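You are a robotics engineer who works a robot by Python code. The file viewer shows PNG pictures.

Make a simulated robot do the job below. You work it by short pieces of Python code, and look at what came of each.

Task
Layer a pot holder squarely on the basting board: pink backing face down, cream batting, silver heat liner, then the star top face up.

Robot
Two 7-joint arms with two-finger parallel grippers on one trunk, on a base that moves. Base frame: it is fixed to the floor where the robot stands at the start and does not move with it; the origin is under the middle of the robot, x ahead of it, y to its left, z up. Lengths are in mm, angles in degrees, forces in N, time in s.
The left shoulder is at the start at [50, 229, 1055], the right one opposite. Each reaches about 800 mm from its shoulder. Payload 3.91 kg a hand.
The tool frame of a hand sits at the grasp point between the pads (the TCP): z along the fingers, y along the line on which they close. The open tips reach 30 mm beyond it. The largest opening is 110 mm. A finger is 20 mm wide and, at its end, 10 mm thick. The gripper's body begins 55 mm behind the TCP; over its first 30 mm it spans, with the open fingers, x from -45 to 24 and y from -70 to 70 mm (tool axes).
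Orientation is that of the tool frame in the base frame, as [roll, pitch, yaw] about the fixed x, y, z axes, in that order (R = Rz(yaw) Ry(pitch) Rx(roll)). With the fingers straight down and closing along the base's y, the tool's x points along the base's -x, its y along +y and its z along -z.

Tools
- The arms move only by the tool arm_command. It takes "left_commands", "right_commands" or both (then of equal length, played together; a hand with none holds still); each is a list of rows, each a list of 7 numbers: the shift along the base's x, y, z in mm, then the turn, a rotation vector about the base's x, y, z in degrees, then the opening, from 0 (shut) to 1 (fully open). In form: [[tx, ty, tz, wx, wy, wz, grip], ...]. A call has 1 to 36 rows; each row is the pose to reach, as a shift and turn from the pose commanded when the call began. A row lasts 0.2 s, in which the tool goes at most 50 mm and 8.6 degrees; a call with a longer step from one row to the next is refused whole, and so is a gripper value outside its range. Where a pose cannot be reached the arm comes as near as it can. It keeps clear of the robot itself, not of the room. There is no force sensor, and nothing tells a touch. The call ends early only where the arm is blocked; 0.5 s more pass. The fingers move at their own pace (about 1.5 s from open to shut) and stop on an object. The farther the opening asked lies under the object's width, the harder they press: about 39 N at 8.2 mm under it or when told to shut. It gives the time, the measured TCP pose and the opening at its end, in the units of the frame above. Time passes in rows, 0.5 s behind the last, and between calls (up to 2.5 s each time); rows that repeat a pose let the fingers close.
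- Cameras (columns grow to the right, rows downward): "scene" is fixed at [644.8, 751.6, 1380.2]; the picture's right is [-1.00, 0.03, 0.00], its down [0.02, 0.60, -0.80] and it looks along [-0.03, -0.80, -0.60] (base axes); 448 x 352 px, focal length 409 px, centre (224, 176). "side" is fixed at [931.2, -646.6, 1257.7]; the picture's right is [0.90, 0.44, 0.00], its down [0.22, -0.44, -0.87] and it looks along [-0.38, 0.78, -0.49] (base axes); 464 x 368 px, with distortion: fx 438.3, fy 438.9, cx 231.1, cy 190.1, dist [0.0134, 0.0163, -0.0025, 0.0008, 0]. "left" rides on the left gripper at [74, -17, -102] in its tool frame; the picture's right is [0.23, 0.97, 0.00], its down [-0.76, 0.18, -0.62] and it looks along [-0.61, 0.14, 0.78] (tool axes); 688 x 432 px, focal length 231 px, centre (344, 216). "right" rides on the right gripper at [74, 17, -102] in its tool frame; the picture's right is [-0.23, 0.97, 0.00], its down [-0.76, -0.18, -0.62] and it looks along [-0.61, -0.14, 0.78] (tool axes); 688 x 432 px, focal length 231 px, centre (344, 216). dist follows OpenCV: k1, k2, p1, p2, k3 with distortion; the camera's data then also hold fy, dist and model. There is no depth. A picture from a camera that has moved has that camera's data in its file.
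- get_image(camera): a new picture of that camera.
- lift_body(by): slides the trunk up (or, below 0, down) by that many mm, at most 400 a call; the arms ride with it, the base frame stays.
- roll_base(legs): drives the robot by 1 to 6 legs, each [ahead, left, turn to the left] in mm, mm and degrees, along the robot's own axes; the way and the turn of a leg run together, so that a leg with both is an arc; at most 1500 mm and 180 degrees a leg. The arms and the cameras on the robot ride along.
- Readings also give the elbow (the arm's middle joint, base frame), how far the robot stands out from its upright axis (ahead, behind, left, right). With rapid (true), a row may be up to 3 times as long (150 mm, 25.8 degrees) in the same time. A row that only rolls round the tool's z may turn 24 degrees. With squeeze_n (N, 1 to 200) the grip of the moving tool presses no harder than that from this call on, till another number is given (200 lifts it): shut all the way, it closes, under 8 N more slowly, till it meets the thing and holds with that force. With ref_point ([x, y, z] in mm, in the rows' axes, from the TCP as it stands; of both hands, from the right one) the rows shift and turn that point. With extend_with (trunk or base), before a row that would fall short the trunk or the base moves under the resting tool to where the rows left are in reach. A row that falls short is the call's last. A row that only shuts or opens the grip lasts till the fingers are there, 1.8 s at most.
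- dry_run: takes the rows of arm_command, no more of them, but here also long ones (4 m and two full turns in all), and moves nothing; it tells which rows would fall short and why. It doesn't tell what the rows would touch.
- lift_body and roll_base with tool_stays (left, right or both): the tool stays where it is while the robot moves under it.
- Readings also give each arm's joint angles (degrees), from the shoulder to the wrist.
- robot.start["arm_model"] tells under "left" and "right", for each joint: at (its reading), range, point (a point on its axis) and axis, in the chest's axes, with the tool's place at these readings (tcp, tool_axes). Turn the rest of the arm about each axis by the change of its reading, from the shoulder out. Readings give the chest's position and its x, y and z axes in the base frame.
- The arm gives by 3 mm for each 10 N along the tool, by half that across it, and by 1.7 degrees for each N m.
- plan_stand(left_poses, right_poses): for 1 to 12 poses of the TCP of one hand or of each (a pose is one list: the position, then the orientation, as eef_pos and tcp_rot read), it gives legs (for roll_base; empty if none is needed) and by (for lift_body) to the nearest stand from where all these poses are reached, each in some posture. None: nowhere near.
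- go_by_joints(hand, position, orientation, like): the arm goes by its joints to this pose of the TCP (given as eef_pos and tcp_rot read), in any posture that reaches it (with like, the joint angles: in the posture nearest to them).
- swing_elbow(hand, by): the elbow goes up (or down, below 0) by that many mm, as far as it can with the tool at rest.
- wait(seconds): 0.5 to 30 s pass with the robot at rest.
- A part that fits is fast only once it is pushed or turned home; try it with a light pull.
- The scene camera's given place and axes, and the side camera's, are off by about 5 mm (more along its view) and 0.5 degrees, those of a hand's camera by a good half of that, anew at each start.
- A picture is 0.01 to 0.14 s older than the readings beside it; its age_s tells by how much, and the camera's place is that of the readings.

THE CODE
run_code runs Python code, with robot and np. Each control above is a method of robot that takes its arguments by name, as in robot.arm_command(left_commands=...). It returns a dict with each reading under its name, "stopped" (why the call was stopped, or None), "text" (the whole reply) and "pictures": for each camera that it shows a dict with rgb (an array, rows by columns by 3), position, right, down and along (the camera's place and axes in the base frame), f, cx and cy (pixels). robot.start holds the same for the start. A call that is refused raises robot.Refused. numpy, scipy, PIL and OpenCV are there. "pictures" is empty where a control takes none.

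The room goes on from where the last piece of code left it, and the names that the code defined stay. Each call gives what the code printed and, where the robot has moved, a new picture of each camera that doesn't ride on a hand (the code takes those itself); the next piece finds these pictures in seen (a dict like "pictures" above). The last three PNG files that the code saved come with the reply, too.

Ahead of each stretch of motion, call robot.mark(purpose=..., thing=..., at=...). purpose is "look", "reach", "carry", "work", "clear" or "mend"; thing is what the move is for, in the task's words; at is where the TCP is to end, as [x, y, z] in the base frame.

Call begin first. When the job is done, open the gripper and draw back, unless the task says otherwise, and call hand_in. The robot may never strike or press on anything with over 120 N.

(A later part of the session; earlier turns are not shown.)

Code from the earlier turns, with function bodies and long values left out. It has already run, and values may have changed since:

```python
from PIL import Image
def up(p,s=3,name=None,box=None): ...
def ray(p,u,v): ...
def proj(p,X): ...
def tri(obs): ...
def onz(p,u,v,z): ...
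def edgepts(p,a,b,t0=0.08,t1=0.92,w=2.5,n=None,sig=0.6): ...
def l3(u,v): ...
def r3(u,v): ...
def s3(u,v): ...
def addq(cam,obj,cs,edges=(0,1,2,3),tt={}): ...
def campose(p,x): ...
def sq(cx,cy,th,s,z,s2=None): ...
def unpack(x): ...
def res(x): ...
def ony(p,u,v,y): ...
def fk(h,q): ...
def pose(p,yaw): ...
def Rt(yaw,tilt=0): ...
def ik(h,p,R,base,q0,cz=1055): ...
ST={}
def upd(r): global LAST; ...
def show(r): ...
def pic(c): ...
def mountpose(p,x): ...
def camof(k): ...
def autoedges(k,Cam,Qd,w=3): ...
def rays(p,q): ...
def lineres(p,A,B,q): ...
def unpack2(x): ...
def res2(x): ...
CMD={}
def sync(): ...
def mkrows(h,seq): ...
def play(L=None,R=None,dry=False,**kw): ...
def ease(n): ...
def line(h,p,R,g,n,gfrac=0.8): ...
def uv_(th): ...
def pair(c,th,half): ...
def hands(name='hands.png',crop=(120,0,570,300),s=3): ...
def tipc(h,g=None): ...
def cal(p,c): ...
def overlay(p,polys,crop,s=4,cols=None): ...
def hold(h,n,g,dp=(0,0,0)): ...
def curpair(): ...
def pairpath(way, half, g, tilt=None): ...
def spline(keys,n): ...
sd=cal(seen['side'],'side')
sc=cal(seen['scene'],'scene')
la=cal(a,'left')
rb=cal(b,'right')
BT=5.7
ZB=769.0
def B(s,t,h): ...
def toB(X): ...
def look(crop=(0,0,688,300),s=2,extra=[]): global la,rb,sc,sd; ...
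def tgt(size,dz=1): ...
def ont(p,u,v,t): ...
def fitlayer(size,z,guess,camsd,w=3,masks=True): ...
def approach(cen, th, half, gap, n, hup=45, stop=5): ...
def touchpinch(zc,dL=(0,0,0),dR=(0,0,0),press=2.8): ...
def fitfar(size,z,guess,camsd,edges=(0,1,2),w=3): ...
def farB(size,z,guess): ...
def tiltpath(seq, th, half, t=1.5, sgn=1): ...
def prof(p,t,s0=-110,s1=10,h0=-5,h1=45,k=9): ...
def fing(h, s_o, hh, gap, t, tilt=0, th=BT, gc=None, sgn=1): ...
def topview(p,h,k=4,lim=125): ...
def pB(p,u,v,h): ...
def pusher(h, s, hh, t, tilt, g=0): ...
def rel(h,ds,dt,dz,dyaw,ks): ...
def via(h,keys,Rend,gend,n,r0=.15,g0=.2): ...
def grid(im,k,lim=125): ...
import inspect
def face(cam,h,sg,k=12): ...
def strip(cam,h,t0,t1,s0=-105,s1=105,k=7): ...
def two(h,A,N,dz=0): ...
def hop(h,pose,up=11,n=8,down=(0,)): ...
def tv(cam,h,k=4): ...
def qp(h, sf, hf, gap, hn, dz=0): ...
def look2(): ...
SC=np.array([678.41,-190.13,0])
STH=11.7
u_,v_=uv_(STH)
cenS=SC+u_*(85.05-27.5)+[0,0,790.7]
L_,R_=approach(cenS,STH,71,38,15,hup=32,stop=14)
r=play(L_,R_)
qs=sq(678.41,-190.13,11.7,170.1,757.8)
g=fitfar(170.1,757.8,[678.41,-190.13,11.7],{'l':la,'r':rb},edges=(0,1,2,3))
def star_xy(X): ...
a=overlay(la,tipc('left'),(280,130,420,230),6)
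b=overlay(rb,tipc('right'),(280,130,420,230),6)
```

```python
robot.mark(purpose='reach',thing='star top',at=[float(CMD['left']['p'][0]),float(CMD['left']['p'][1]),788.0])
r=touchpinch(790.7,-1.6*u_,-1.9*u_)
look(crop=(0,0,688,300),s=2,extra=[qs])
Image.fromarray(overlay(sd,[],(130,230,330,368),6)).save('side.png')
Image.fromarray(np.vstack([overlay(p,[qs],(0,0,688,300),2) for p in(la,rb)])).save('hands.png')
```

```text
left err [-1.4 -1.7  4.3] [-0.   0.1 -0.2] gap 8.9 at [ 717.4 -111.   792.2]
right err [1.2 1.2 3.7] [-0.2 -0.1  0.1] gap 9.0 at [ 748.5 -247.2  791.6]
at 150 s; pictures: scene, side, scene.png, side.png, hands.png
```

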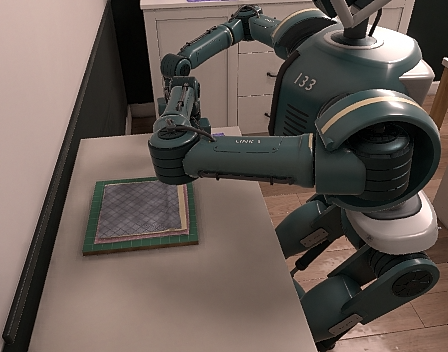

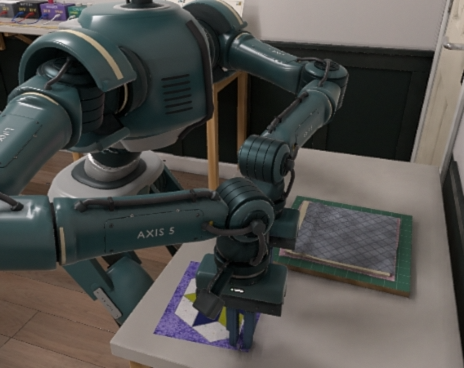

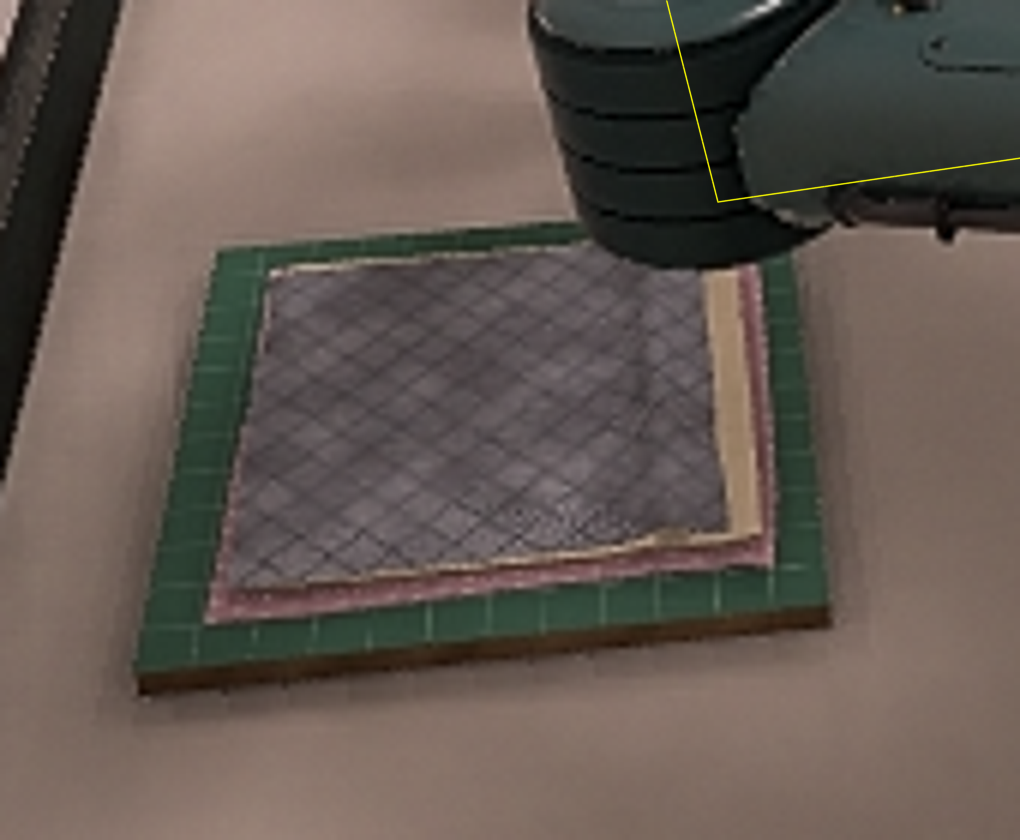

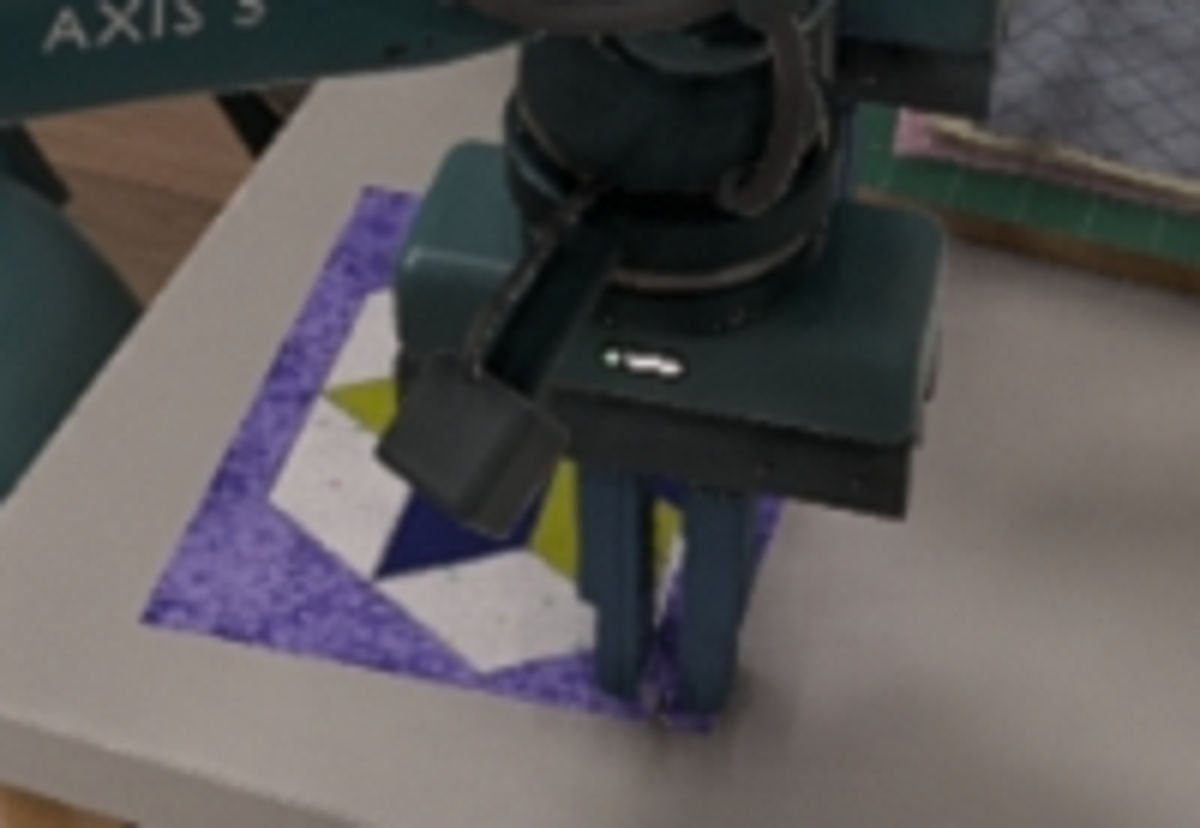

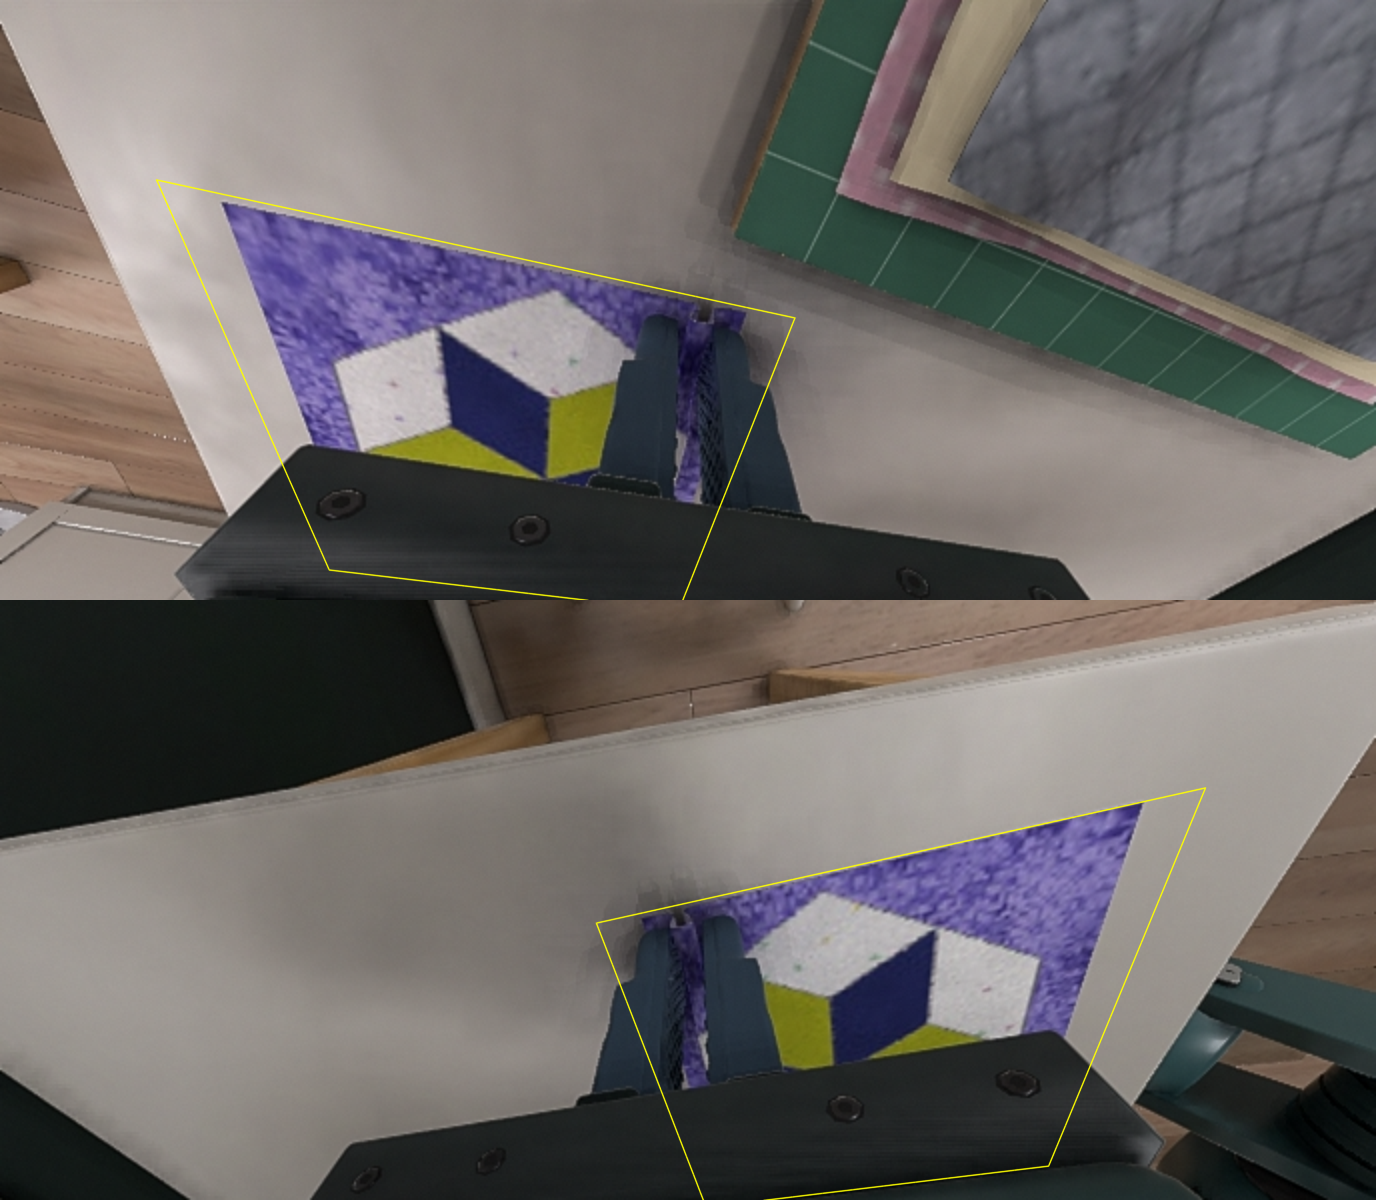

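```python
print(LAST['text'][:2500])
a=overlay(la,[],(310,135,390,205),10);b=overlay(rb,[],(305,135,385,205),10)
Image.fromarray(np.clip(np.hstack([a,b]).astype(float)*1.5,0,255).astype(np.uint8)).save('z.png')
```

```text
clock: 150.2
left_eef_pos: [717.4, -111.0, 792.2]
left_tcp_rot: [-179.9, 0.0, 101.5]
left_finger_gap: 8.9
left_joint angles: [81.4, -15.5, -94.8, 78.1, 82.5, -85.8, 14.4]
left_elbow: [715.4, 187.8, 1005.4]
right_eef_pos: [748.5, -247.2, 791.6]
right_tcp_rot: [-179.9, -0.2, -78.2]
right_finger_gap: 9.0
right_joint angles: [74.8, 73.5, -87.0, 122.0, 80.0, -82.4, -51.3]
right_elbow: [541.5, -466.1, 1025.9]
left joints allow a turn about the tool's z of: [180.0, -160.0]
right joints allow a turn about the tool's z of: [220.0, -120.0]
trunk travel left (down, up): [-272.0, 231.0]
robot x, y, heading: [377.4, 51.0, 1.2]
stands out: [422.0, 295.0, 295.0, 583.0]
chest position: [377.5, 54.2, 1050.0]
chest axes: [[0.9997, 0.0241, 0.0009], [-0.0241, 0.9997, -0.0006], [-0.0009, 0.0005, 1.0]]
at 150 s; pictures: z.png
```

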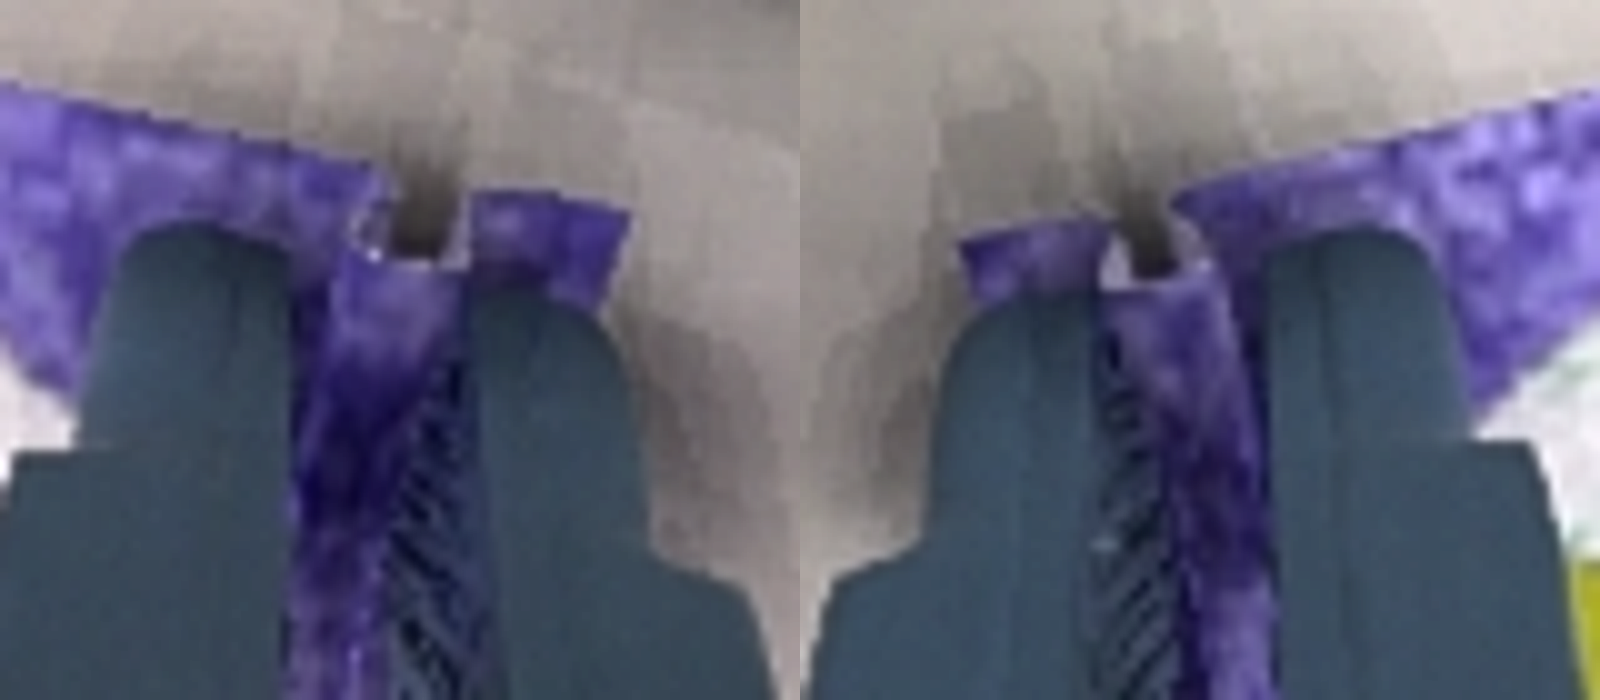

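```python
print('near corners',star_xy(onz(la,111.5,101.5,757.8)),star_xy(onz(rb,571.5,101.5,757.8)),'tail',star_xy(onz(la,373,156.3,757.8)),star_xy(onz(rb,321,159.3,757.8)),'tcp',star_xy(ST['left']['p']),star_xy(ST['right']['p']))
c0,t0,hS=curpair();print(c0,t0,hS)
TH2=BT+0.4
e=B(-83,-1.5,148)
K=[[*c0,t0],[*(c0-u_*4+[0,0,40]),t0],[*(c0-u_*10+[0,0,100]),t0],[*(c0-u_*11+v_*8+[0,0,146]),t0-.5],[727,-118,956,t0-2],[733,-15,956,TH2+.6],[*e,TH2]]
W=spline(K,22)
L_,R_=pairpath([(w[:3],w[3]) for w in W],hS,0)
print(W.round(0)[:,:3].tolist())
print(play(L_,R_,dry=True)[:300])
robot.mark(purpose='carry',thing='star top',at=list(map(float,L_[-1][0])))
r=play(L_,R_)
look(crop=(0,0,688,300),s=2)
Image.fromarray(overlay(sd,[],(220,90,440,310),5)).save('side.png')
Image.fromarray(overlay(sc,[],(60,90,260,280),5)).save('scene.png')
Image.fromarray(np.vstack([overlay(p,[],(0,0,688,300),2) for p in(la,rb)])).save('hands.png')
```

```text
near corners [-70.9  82.8] [-70.4 -84.7] tail [70.1 83.5] [ 70.4 -83.2] tcp [54.2 69.6] [ 57.1 -70.1]
[ 733.05 -178.81  787.9 ] 11.578952758587414 71.00015845052744
[[732.0, -179.0, 797.0], [731.0, -179.0, 809.0], [730.0, -180.0, 823.0], [728.0, -180.0, 838.0], [726.0, -180.0, 854.0], [725.0, -181.0, 872.0], [723.0, -181.0, 891.0], [722.0, -179.0, 913.0], [721.0, -174.0, 932.0], [722.0, -163.0, 943.0], [725.0, -141.0, 952.0], [727.0, -118.0, 956.0], [728.0, -98.0, 956.0], [730.0, -77.0, 956.0], [731.0, -57.0, 956.0], [732.0, -38.0, 956.0], [733.0, -20.0, 956.0], [734.0, -3.0, 956.0], [734.0, 12.0, 954.0], [735.0, 25.0, 951.0], [736.0, 37.0, 949.0], [736.0, 46.0, 947.0]]
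every row is in reach
left err [ 0.7 -0.2  0.2] [0.2 0.1 0.3] gap 8.9 at [729.5 116.4 947.2]
right err [0.6 0.9 0.8] [-0.   0.1  0.3] gap 8.8 at [744.5 -23.7 947.8]
at 155 s; pictures: scene, side, side.png, scene.png, hands.png
```

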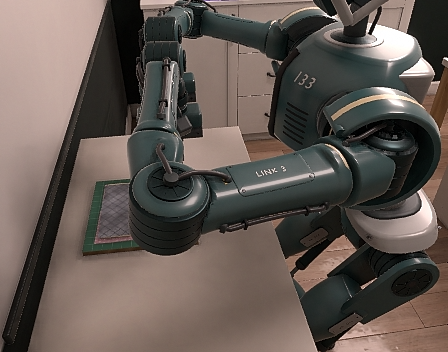

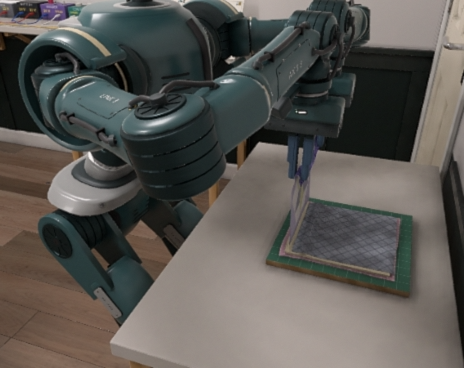

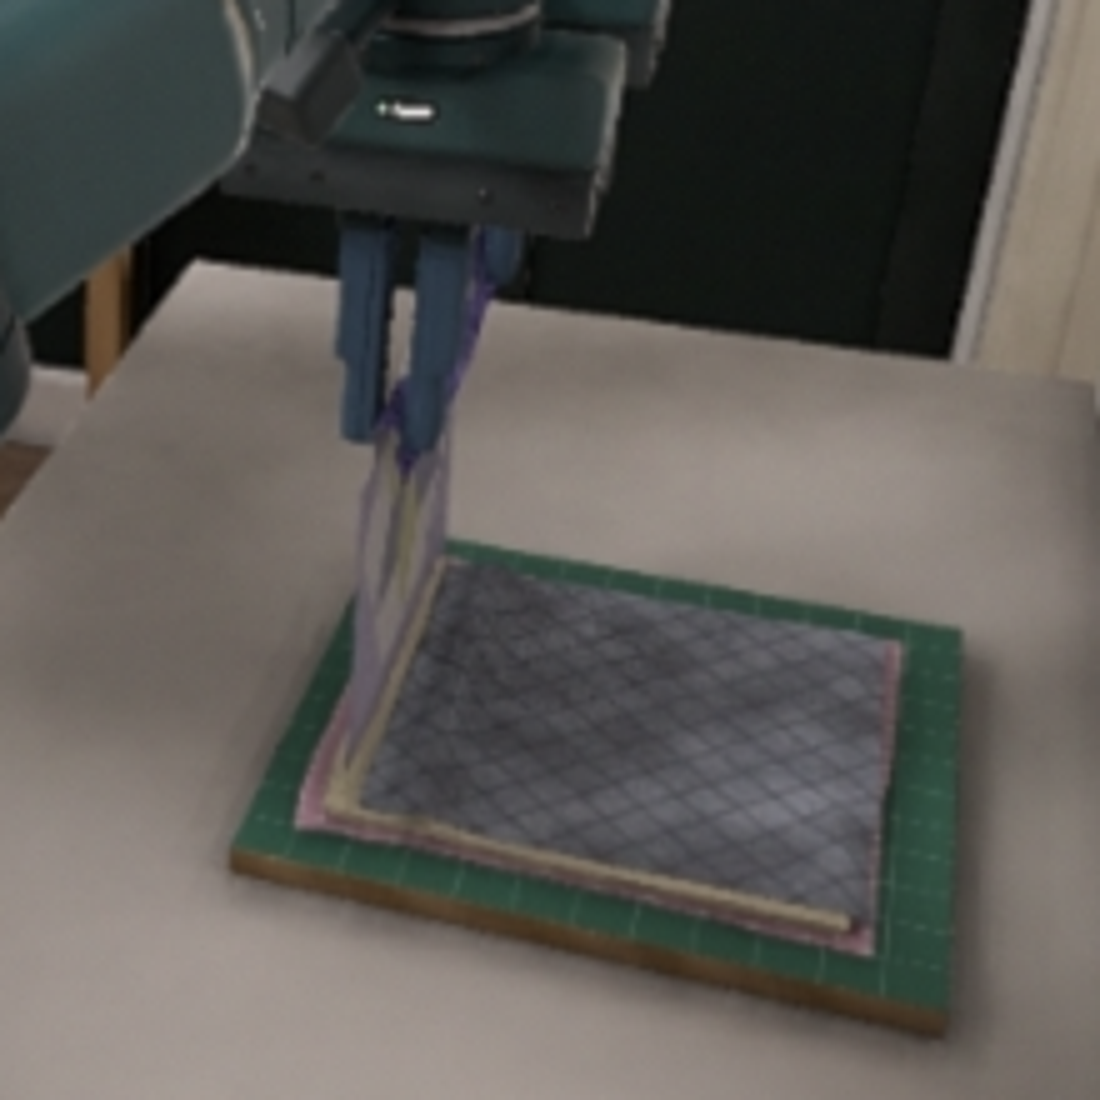

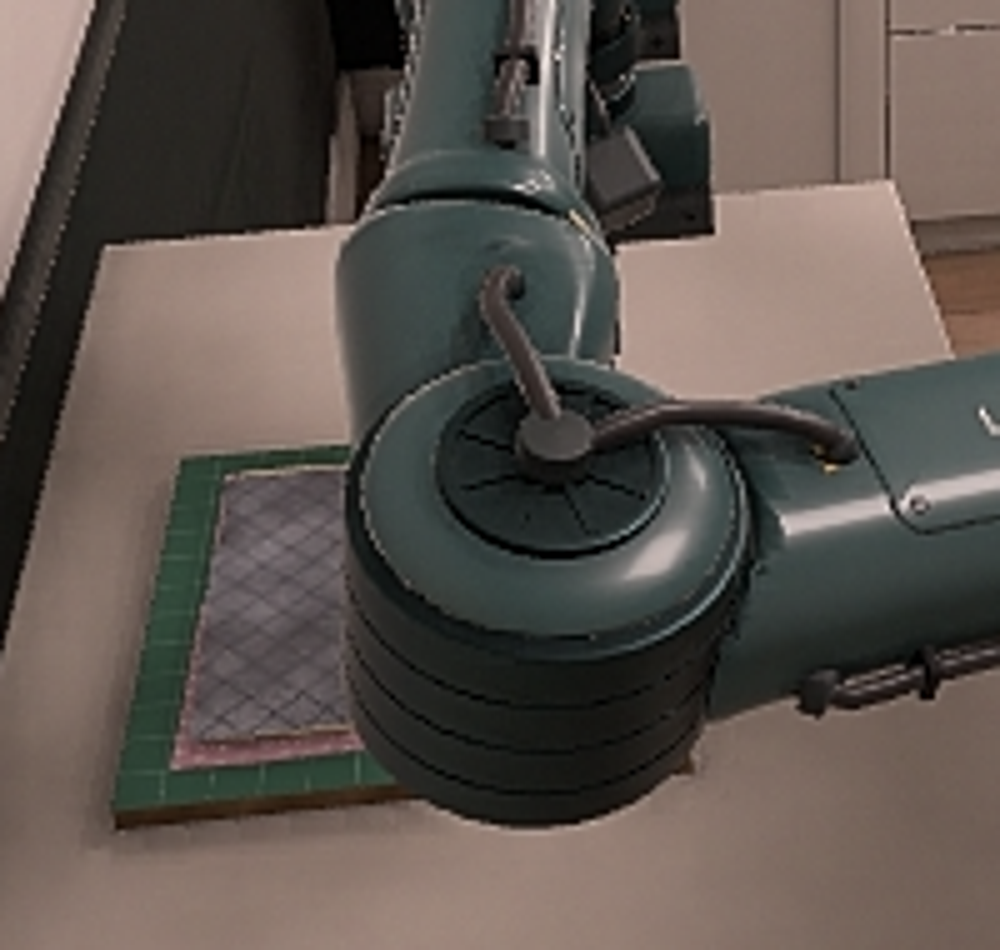

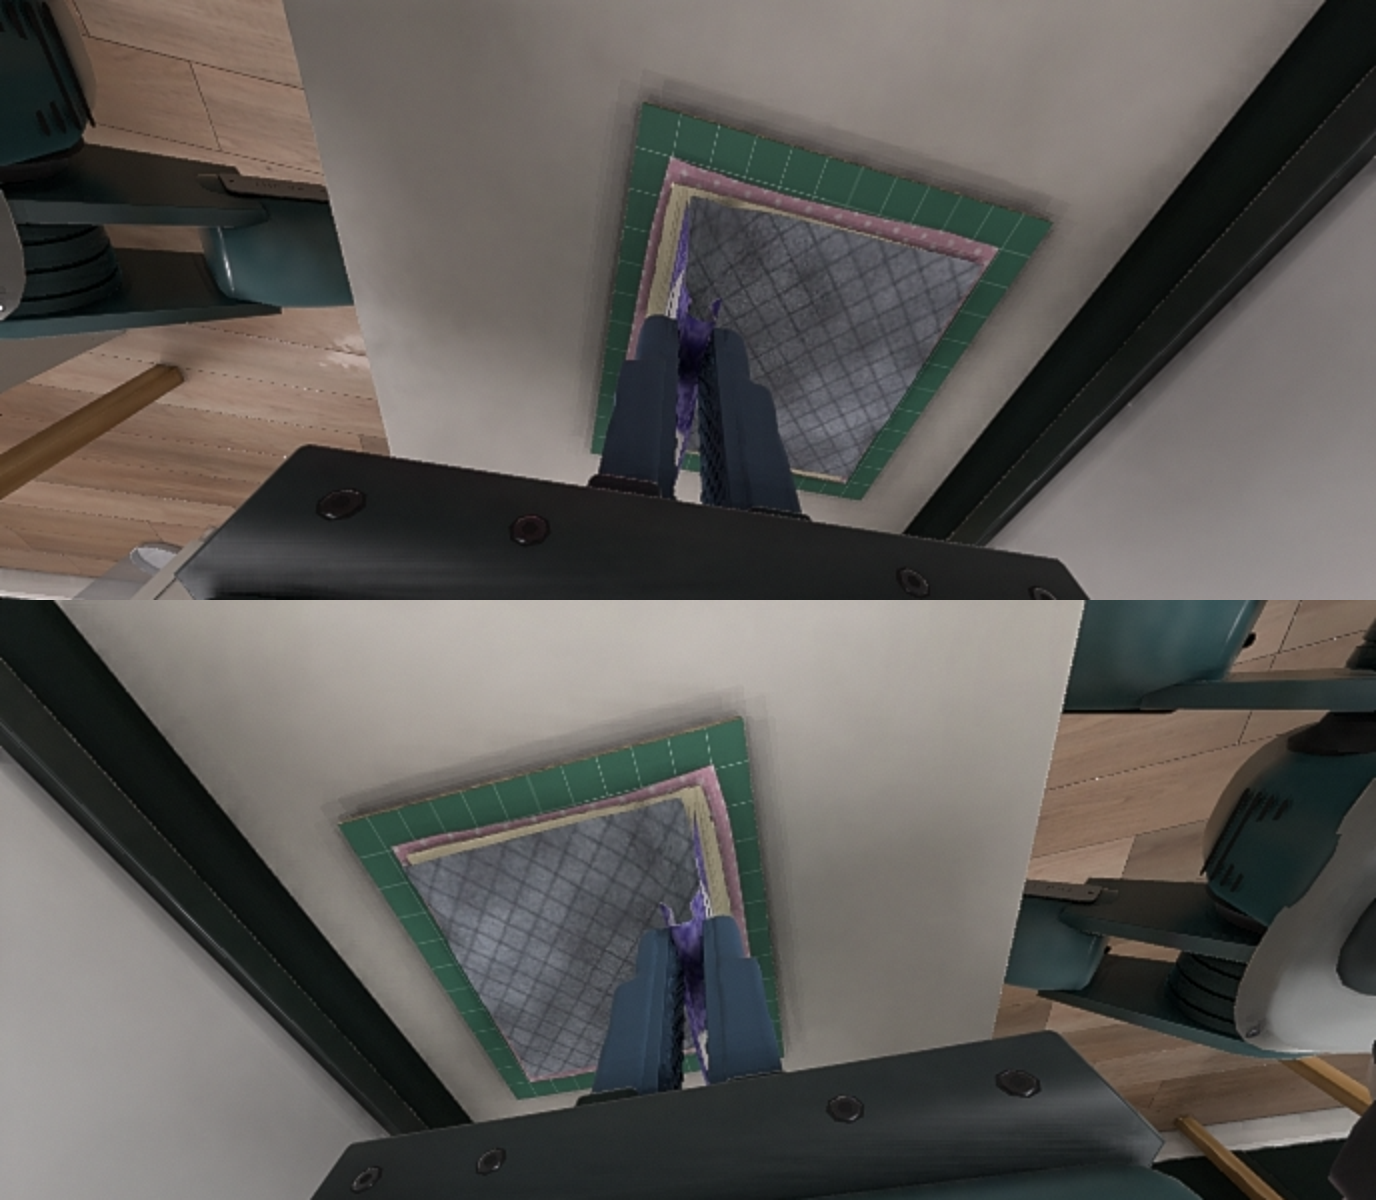

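```python
a=overlay(la,[],(315,80,385,180),9);b=overlay(rb,[],(310,80,380,180),9)
Image.fromarray(np.clip(np.hstack([a,b]).astype(float)*1.5,0,255).astype(np.uint8)).save('z.png')
im=prof(sd,-86.5,-120,-50,-5,175,6)
im2=prof(sd,83.5,-120,-50,-5,175,6)
Image.fromarray(np.clip(np.hstack([im,im2]).astype(float)*1.4,0,255).astype(np.uint8)).save('prof.png')
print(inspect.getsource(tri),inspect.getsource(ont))
print(toB(ST['left']['p']),toB(ST['right']['p']),toB(la['position']),toB(rb['position']))
```

```text
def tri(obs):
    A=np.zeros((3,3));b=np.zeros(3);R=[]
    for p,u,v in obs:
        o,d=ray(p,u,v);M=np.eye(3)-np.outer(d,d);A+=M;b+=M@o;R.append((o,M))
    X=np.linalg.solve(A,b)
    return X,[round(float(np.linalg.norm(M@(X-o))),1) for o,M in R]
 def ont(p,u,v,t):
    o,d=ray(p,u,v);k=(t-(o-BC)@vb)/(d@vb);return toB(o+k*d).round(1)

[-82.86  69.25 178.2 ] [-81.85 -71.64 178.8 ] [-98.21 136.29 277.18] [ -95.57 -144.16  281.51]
at 155 s; pictures: z.png, prof.png
```

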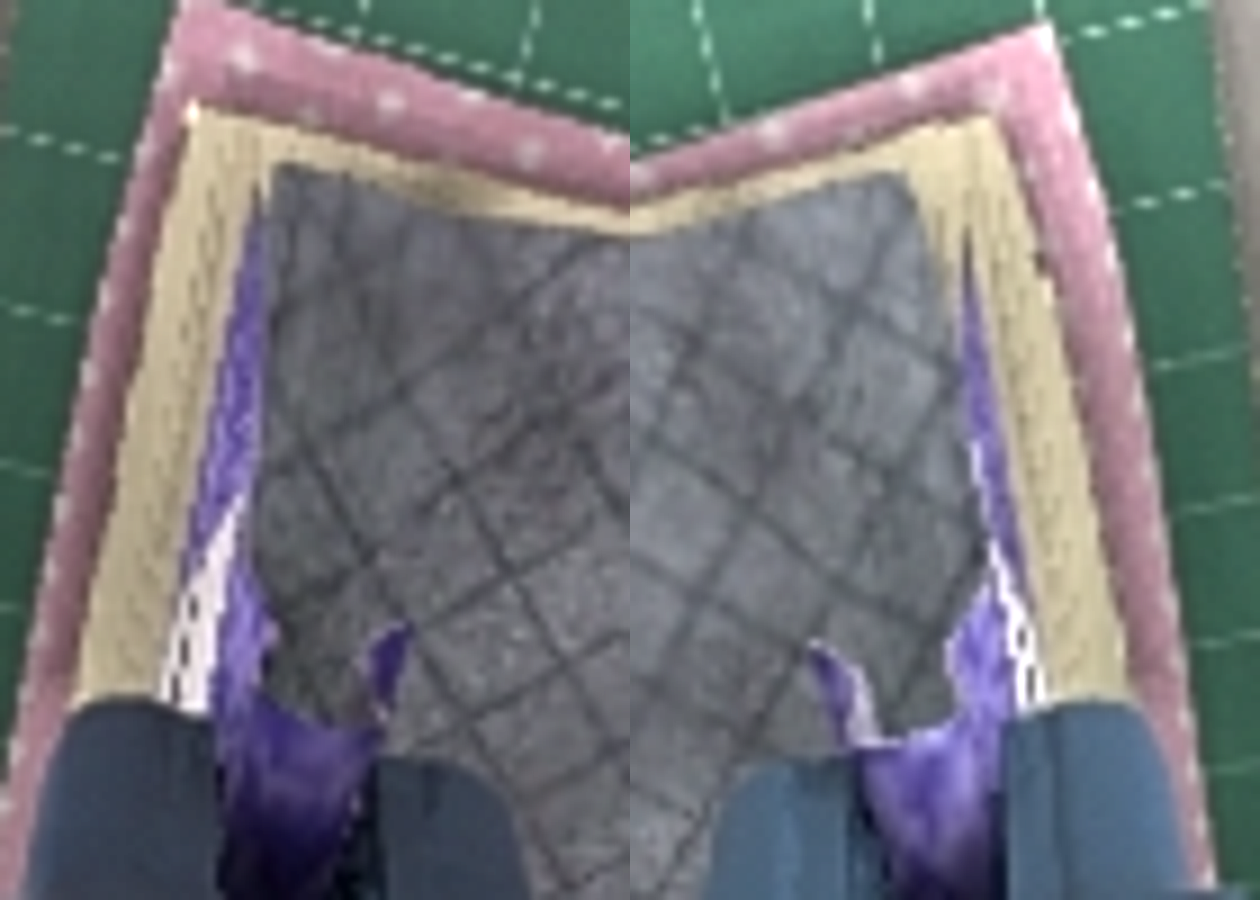

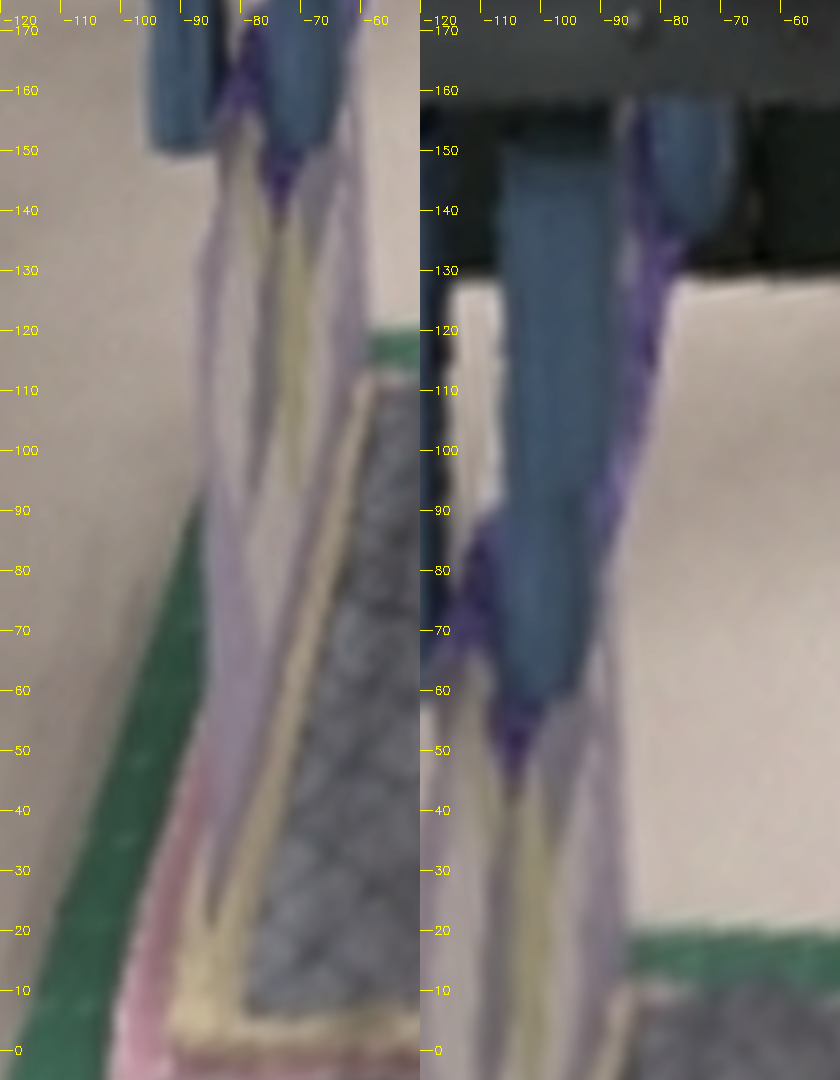

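```python
G=8.9
seq=[(-91.5,146,0),(-95,142.5,0),(-97,138.5,0),(-95,133.5,0),(-88.5,129.5,0),(-80,124.5,0),(-70,117.5,0),(-57,105.5,0),(-42,90.5,2),(-27,75,6),(-13,61,11),(-1,49,16),(10,38,21),(18,29.5,25),(23,24,27)]
L_,R_=tiltpath([(s,h,a,0,G) for s,h,a in seq],TH2,hS,t=-1.5,sgn=-1)
print(toB(L_[0][0]),toB(CMD['left']['p']),toB(L_[-1][0]))
print(play(L_,R_,dry=True)[:300])
robot.mark(purpose='carry',thing='star top',at=list(map(float,L_[-1][0])))
r=play(L_,R_)
def look3(h=6):
    look(crop=(0,0,688,300),s=2)
    Image.fromarray(np.vstack([strip(la,h,20,120,s0=-110,s1=120,k=6),strip(rb,h,-120,-20,s0=-110,s1=120,k=6)])).save('strips.png')
    Image.fromarray(np.vstack([overlay(p,[],(0,0,688,300),2) for p in(la,rb)])).save('hands.png')
    Image.fromarray(overlay(sd,[],(240,160,440,320),6)).save('side.png')
look3()
```

```text
[-87.55  69.53 176.  ] [-83.5  69.5 178. ] [12.85 69.43 52.75]
every row is in reach
left err [-1.8 -3.5 -0.1] [ 0.1 -0.3 -0.1] gap 8.8 at [822.9 122.6 821.7]
right err [ 2.3 -0.7 -1.4] [ 0.3 -0.1 -0. ] gap 8.5 at [842.1 -15.8 820.4]
at 159 s; pictures: scene, side, strips.png, hands.png, side.png
```

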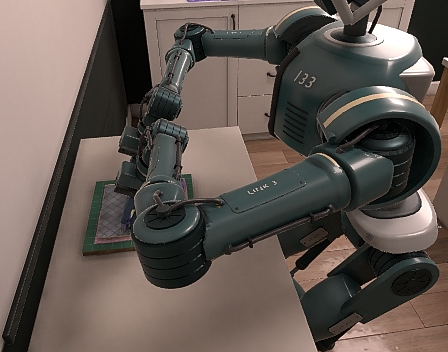

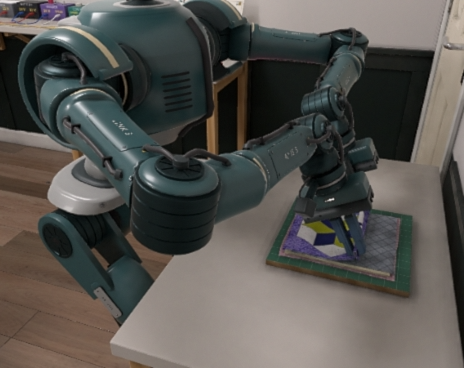

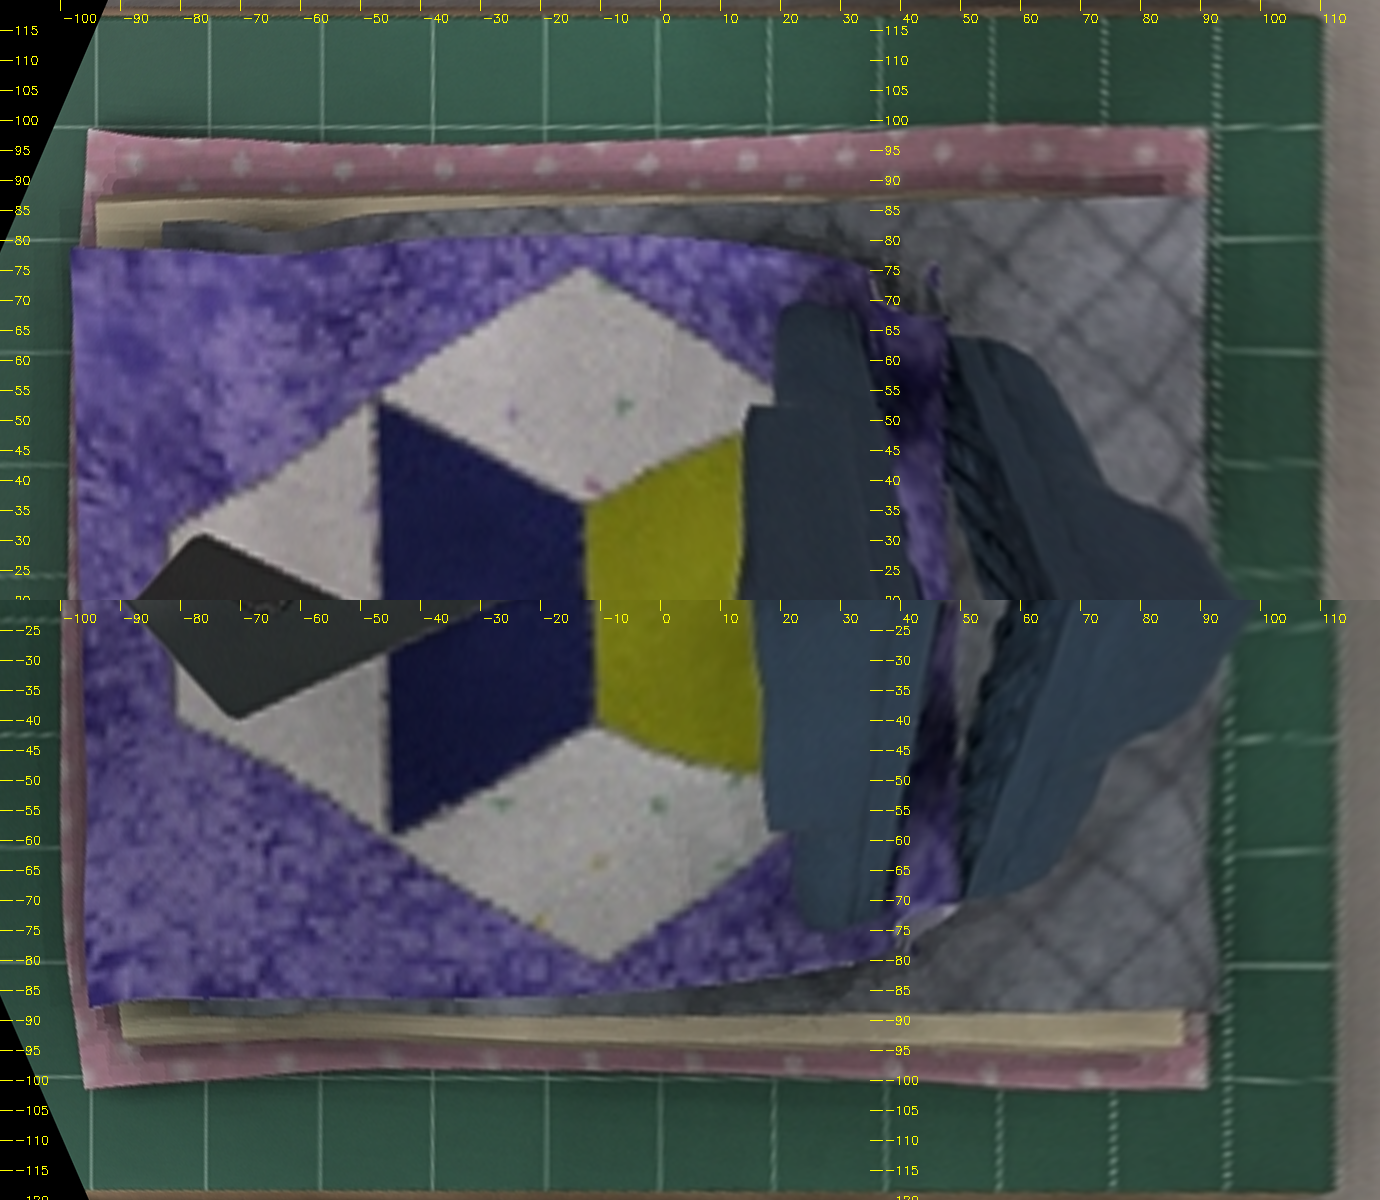

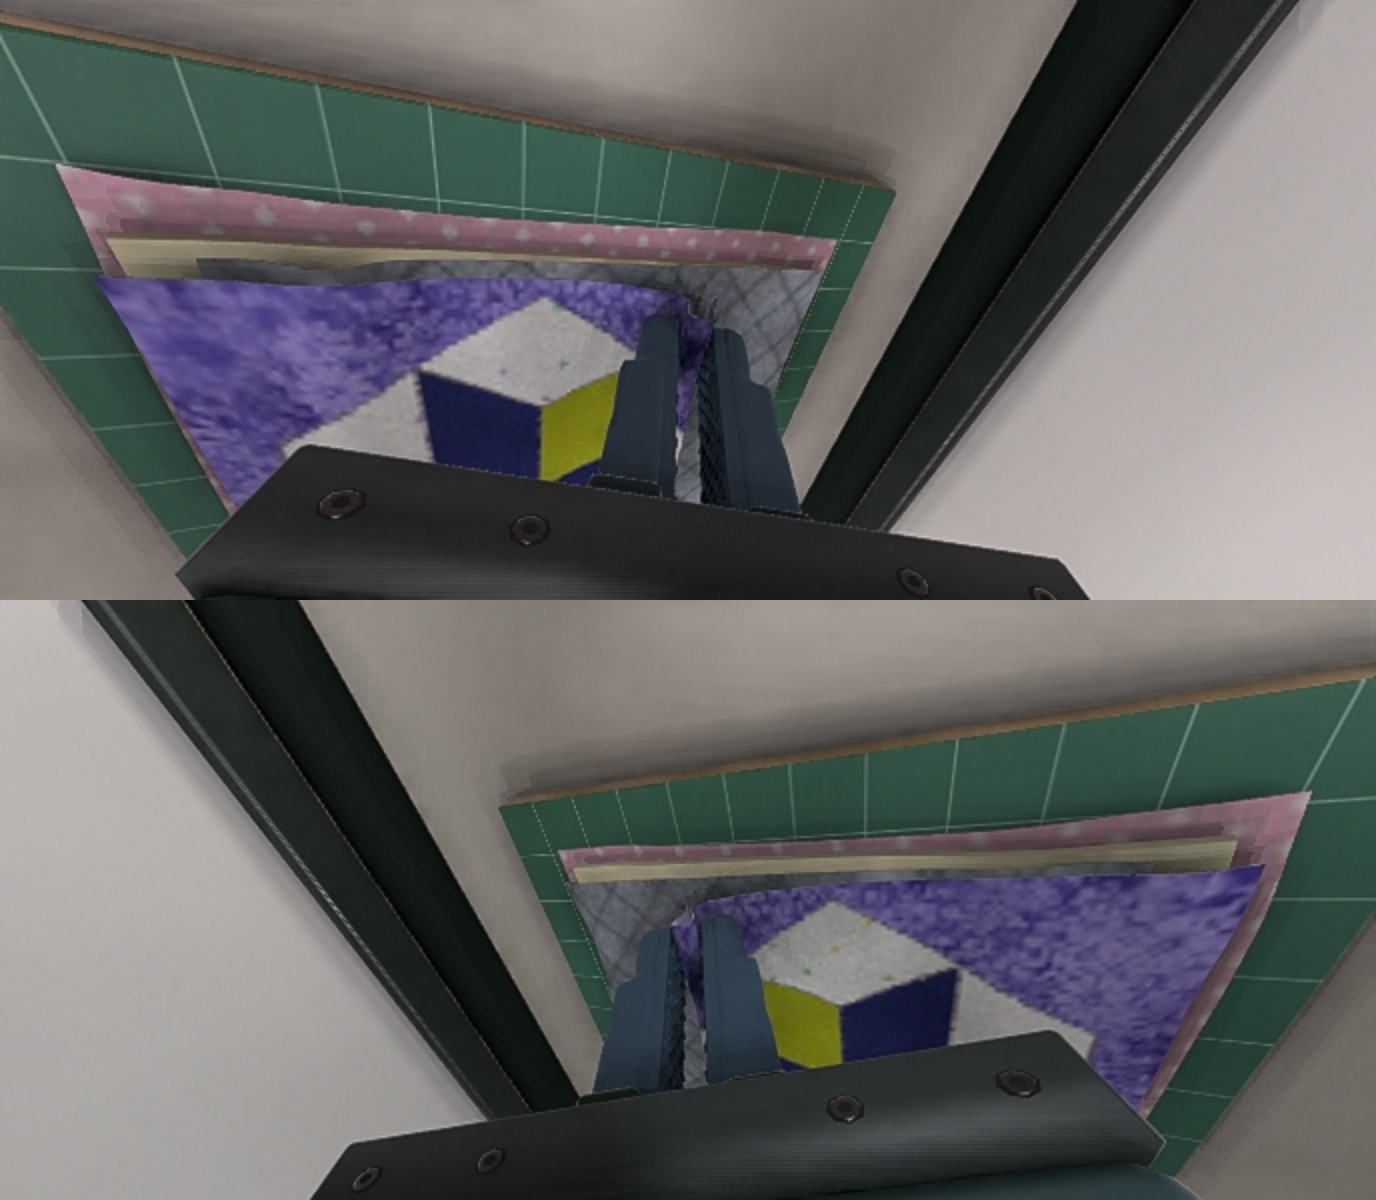

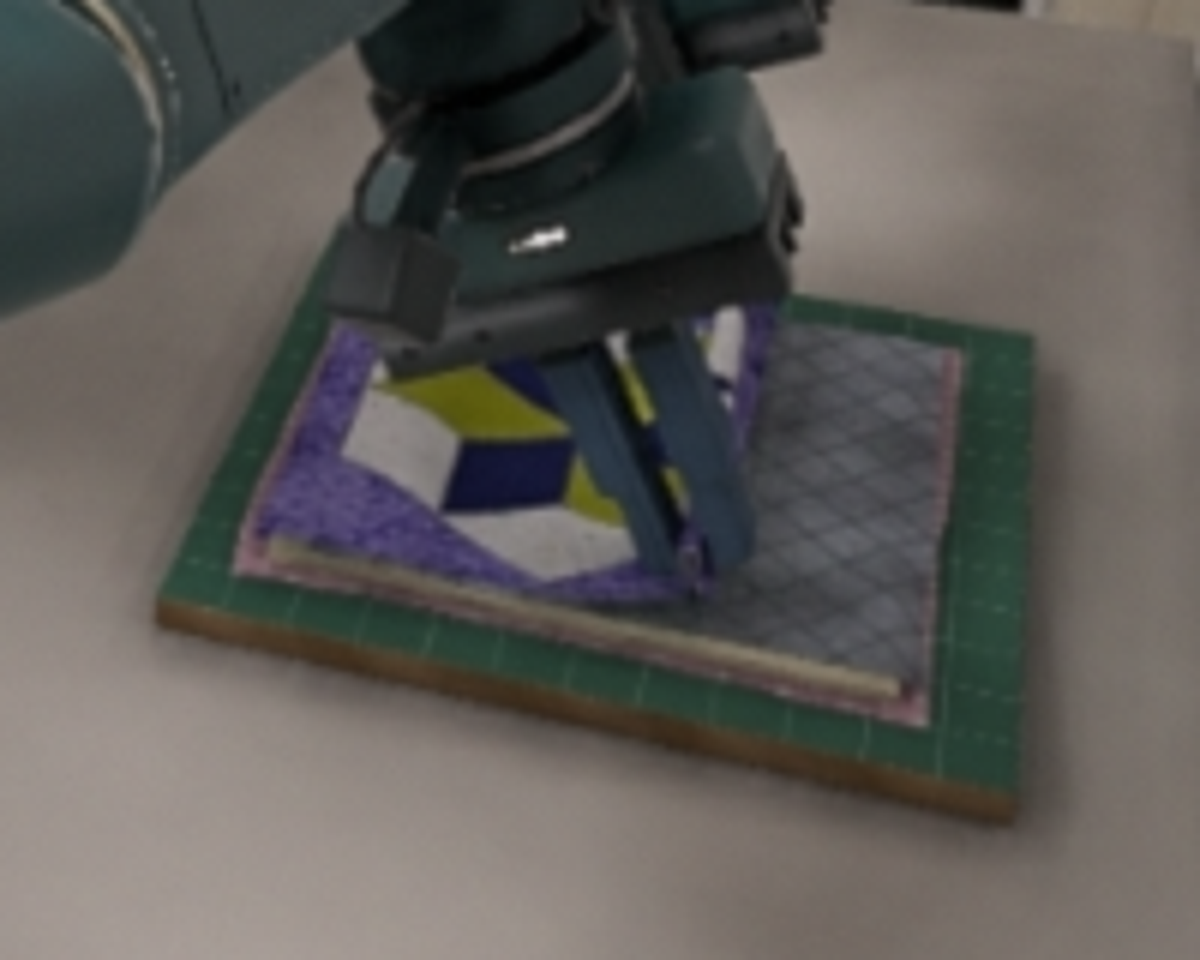

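```python
a=overlay(la,[],(320,130,380,190),12);b=overlay(rb,[],(312,130,372,190),12)
Image.fromarray(np.clip(np.hstack([a,b]).astype(float)*1.6,0,255).astype(np.uint8)).save('z.png')
im=prof(sd,-86,-10,70,-5,55,14)
Image.fromarray(np.clip(im.astype(float)*1.7,0,255).astype(np.uint8)).save('prof.png')
Image.fromarray(np.clip(overlay(sc,[],(90,175,170,255),10).astype(float)*1.5,0,255).astype(np.uint8)).save('scene.png')
```

```text
at 159 s; pictures: z.png, prof.png, scene.png
```

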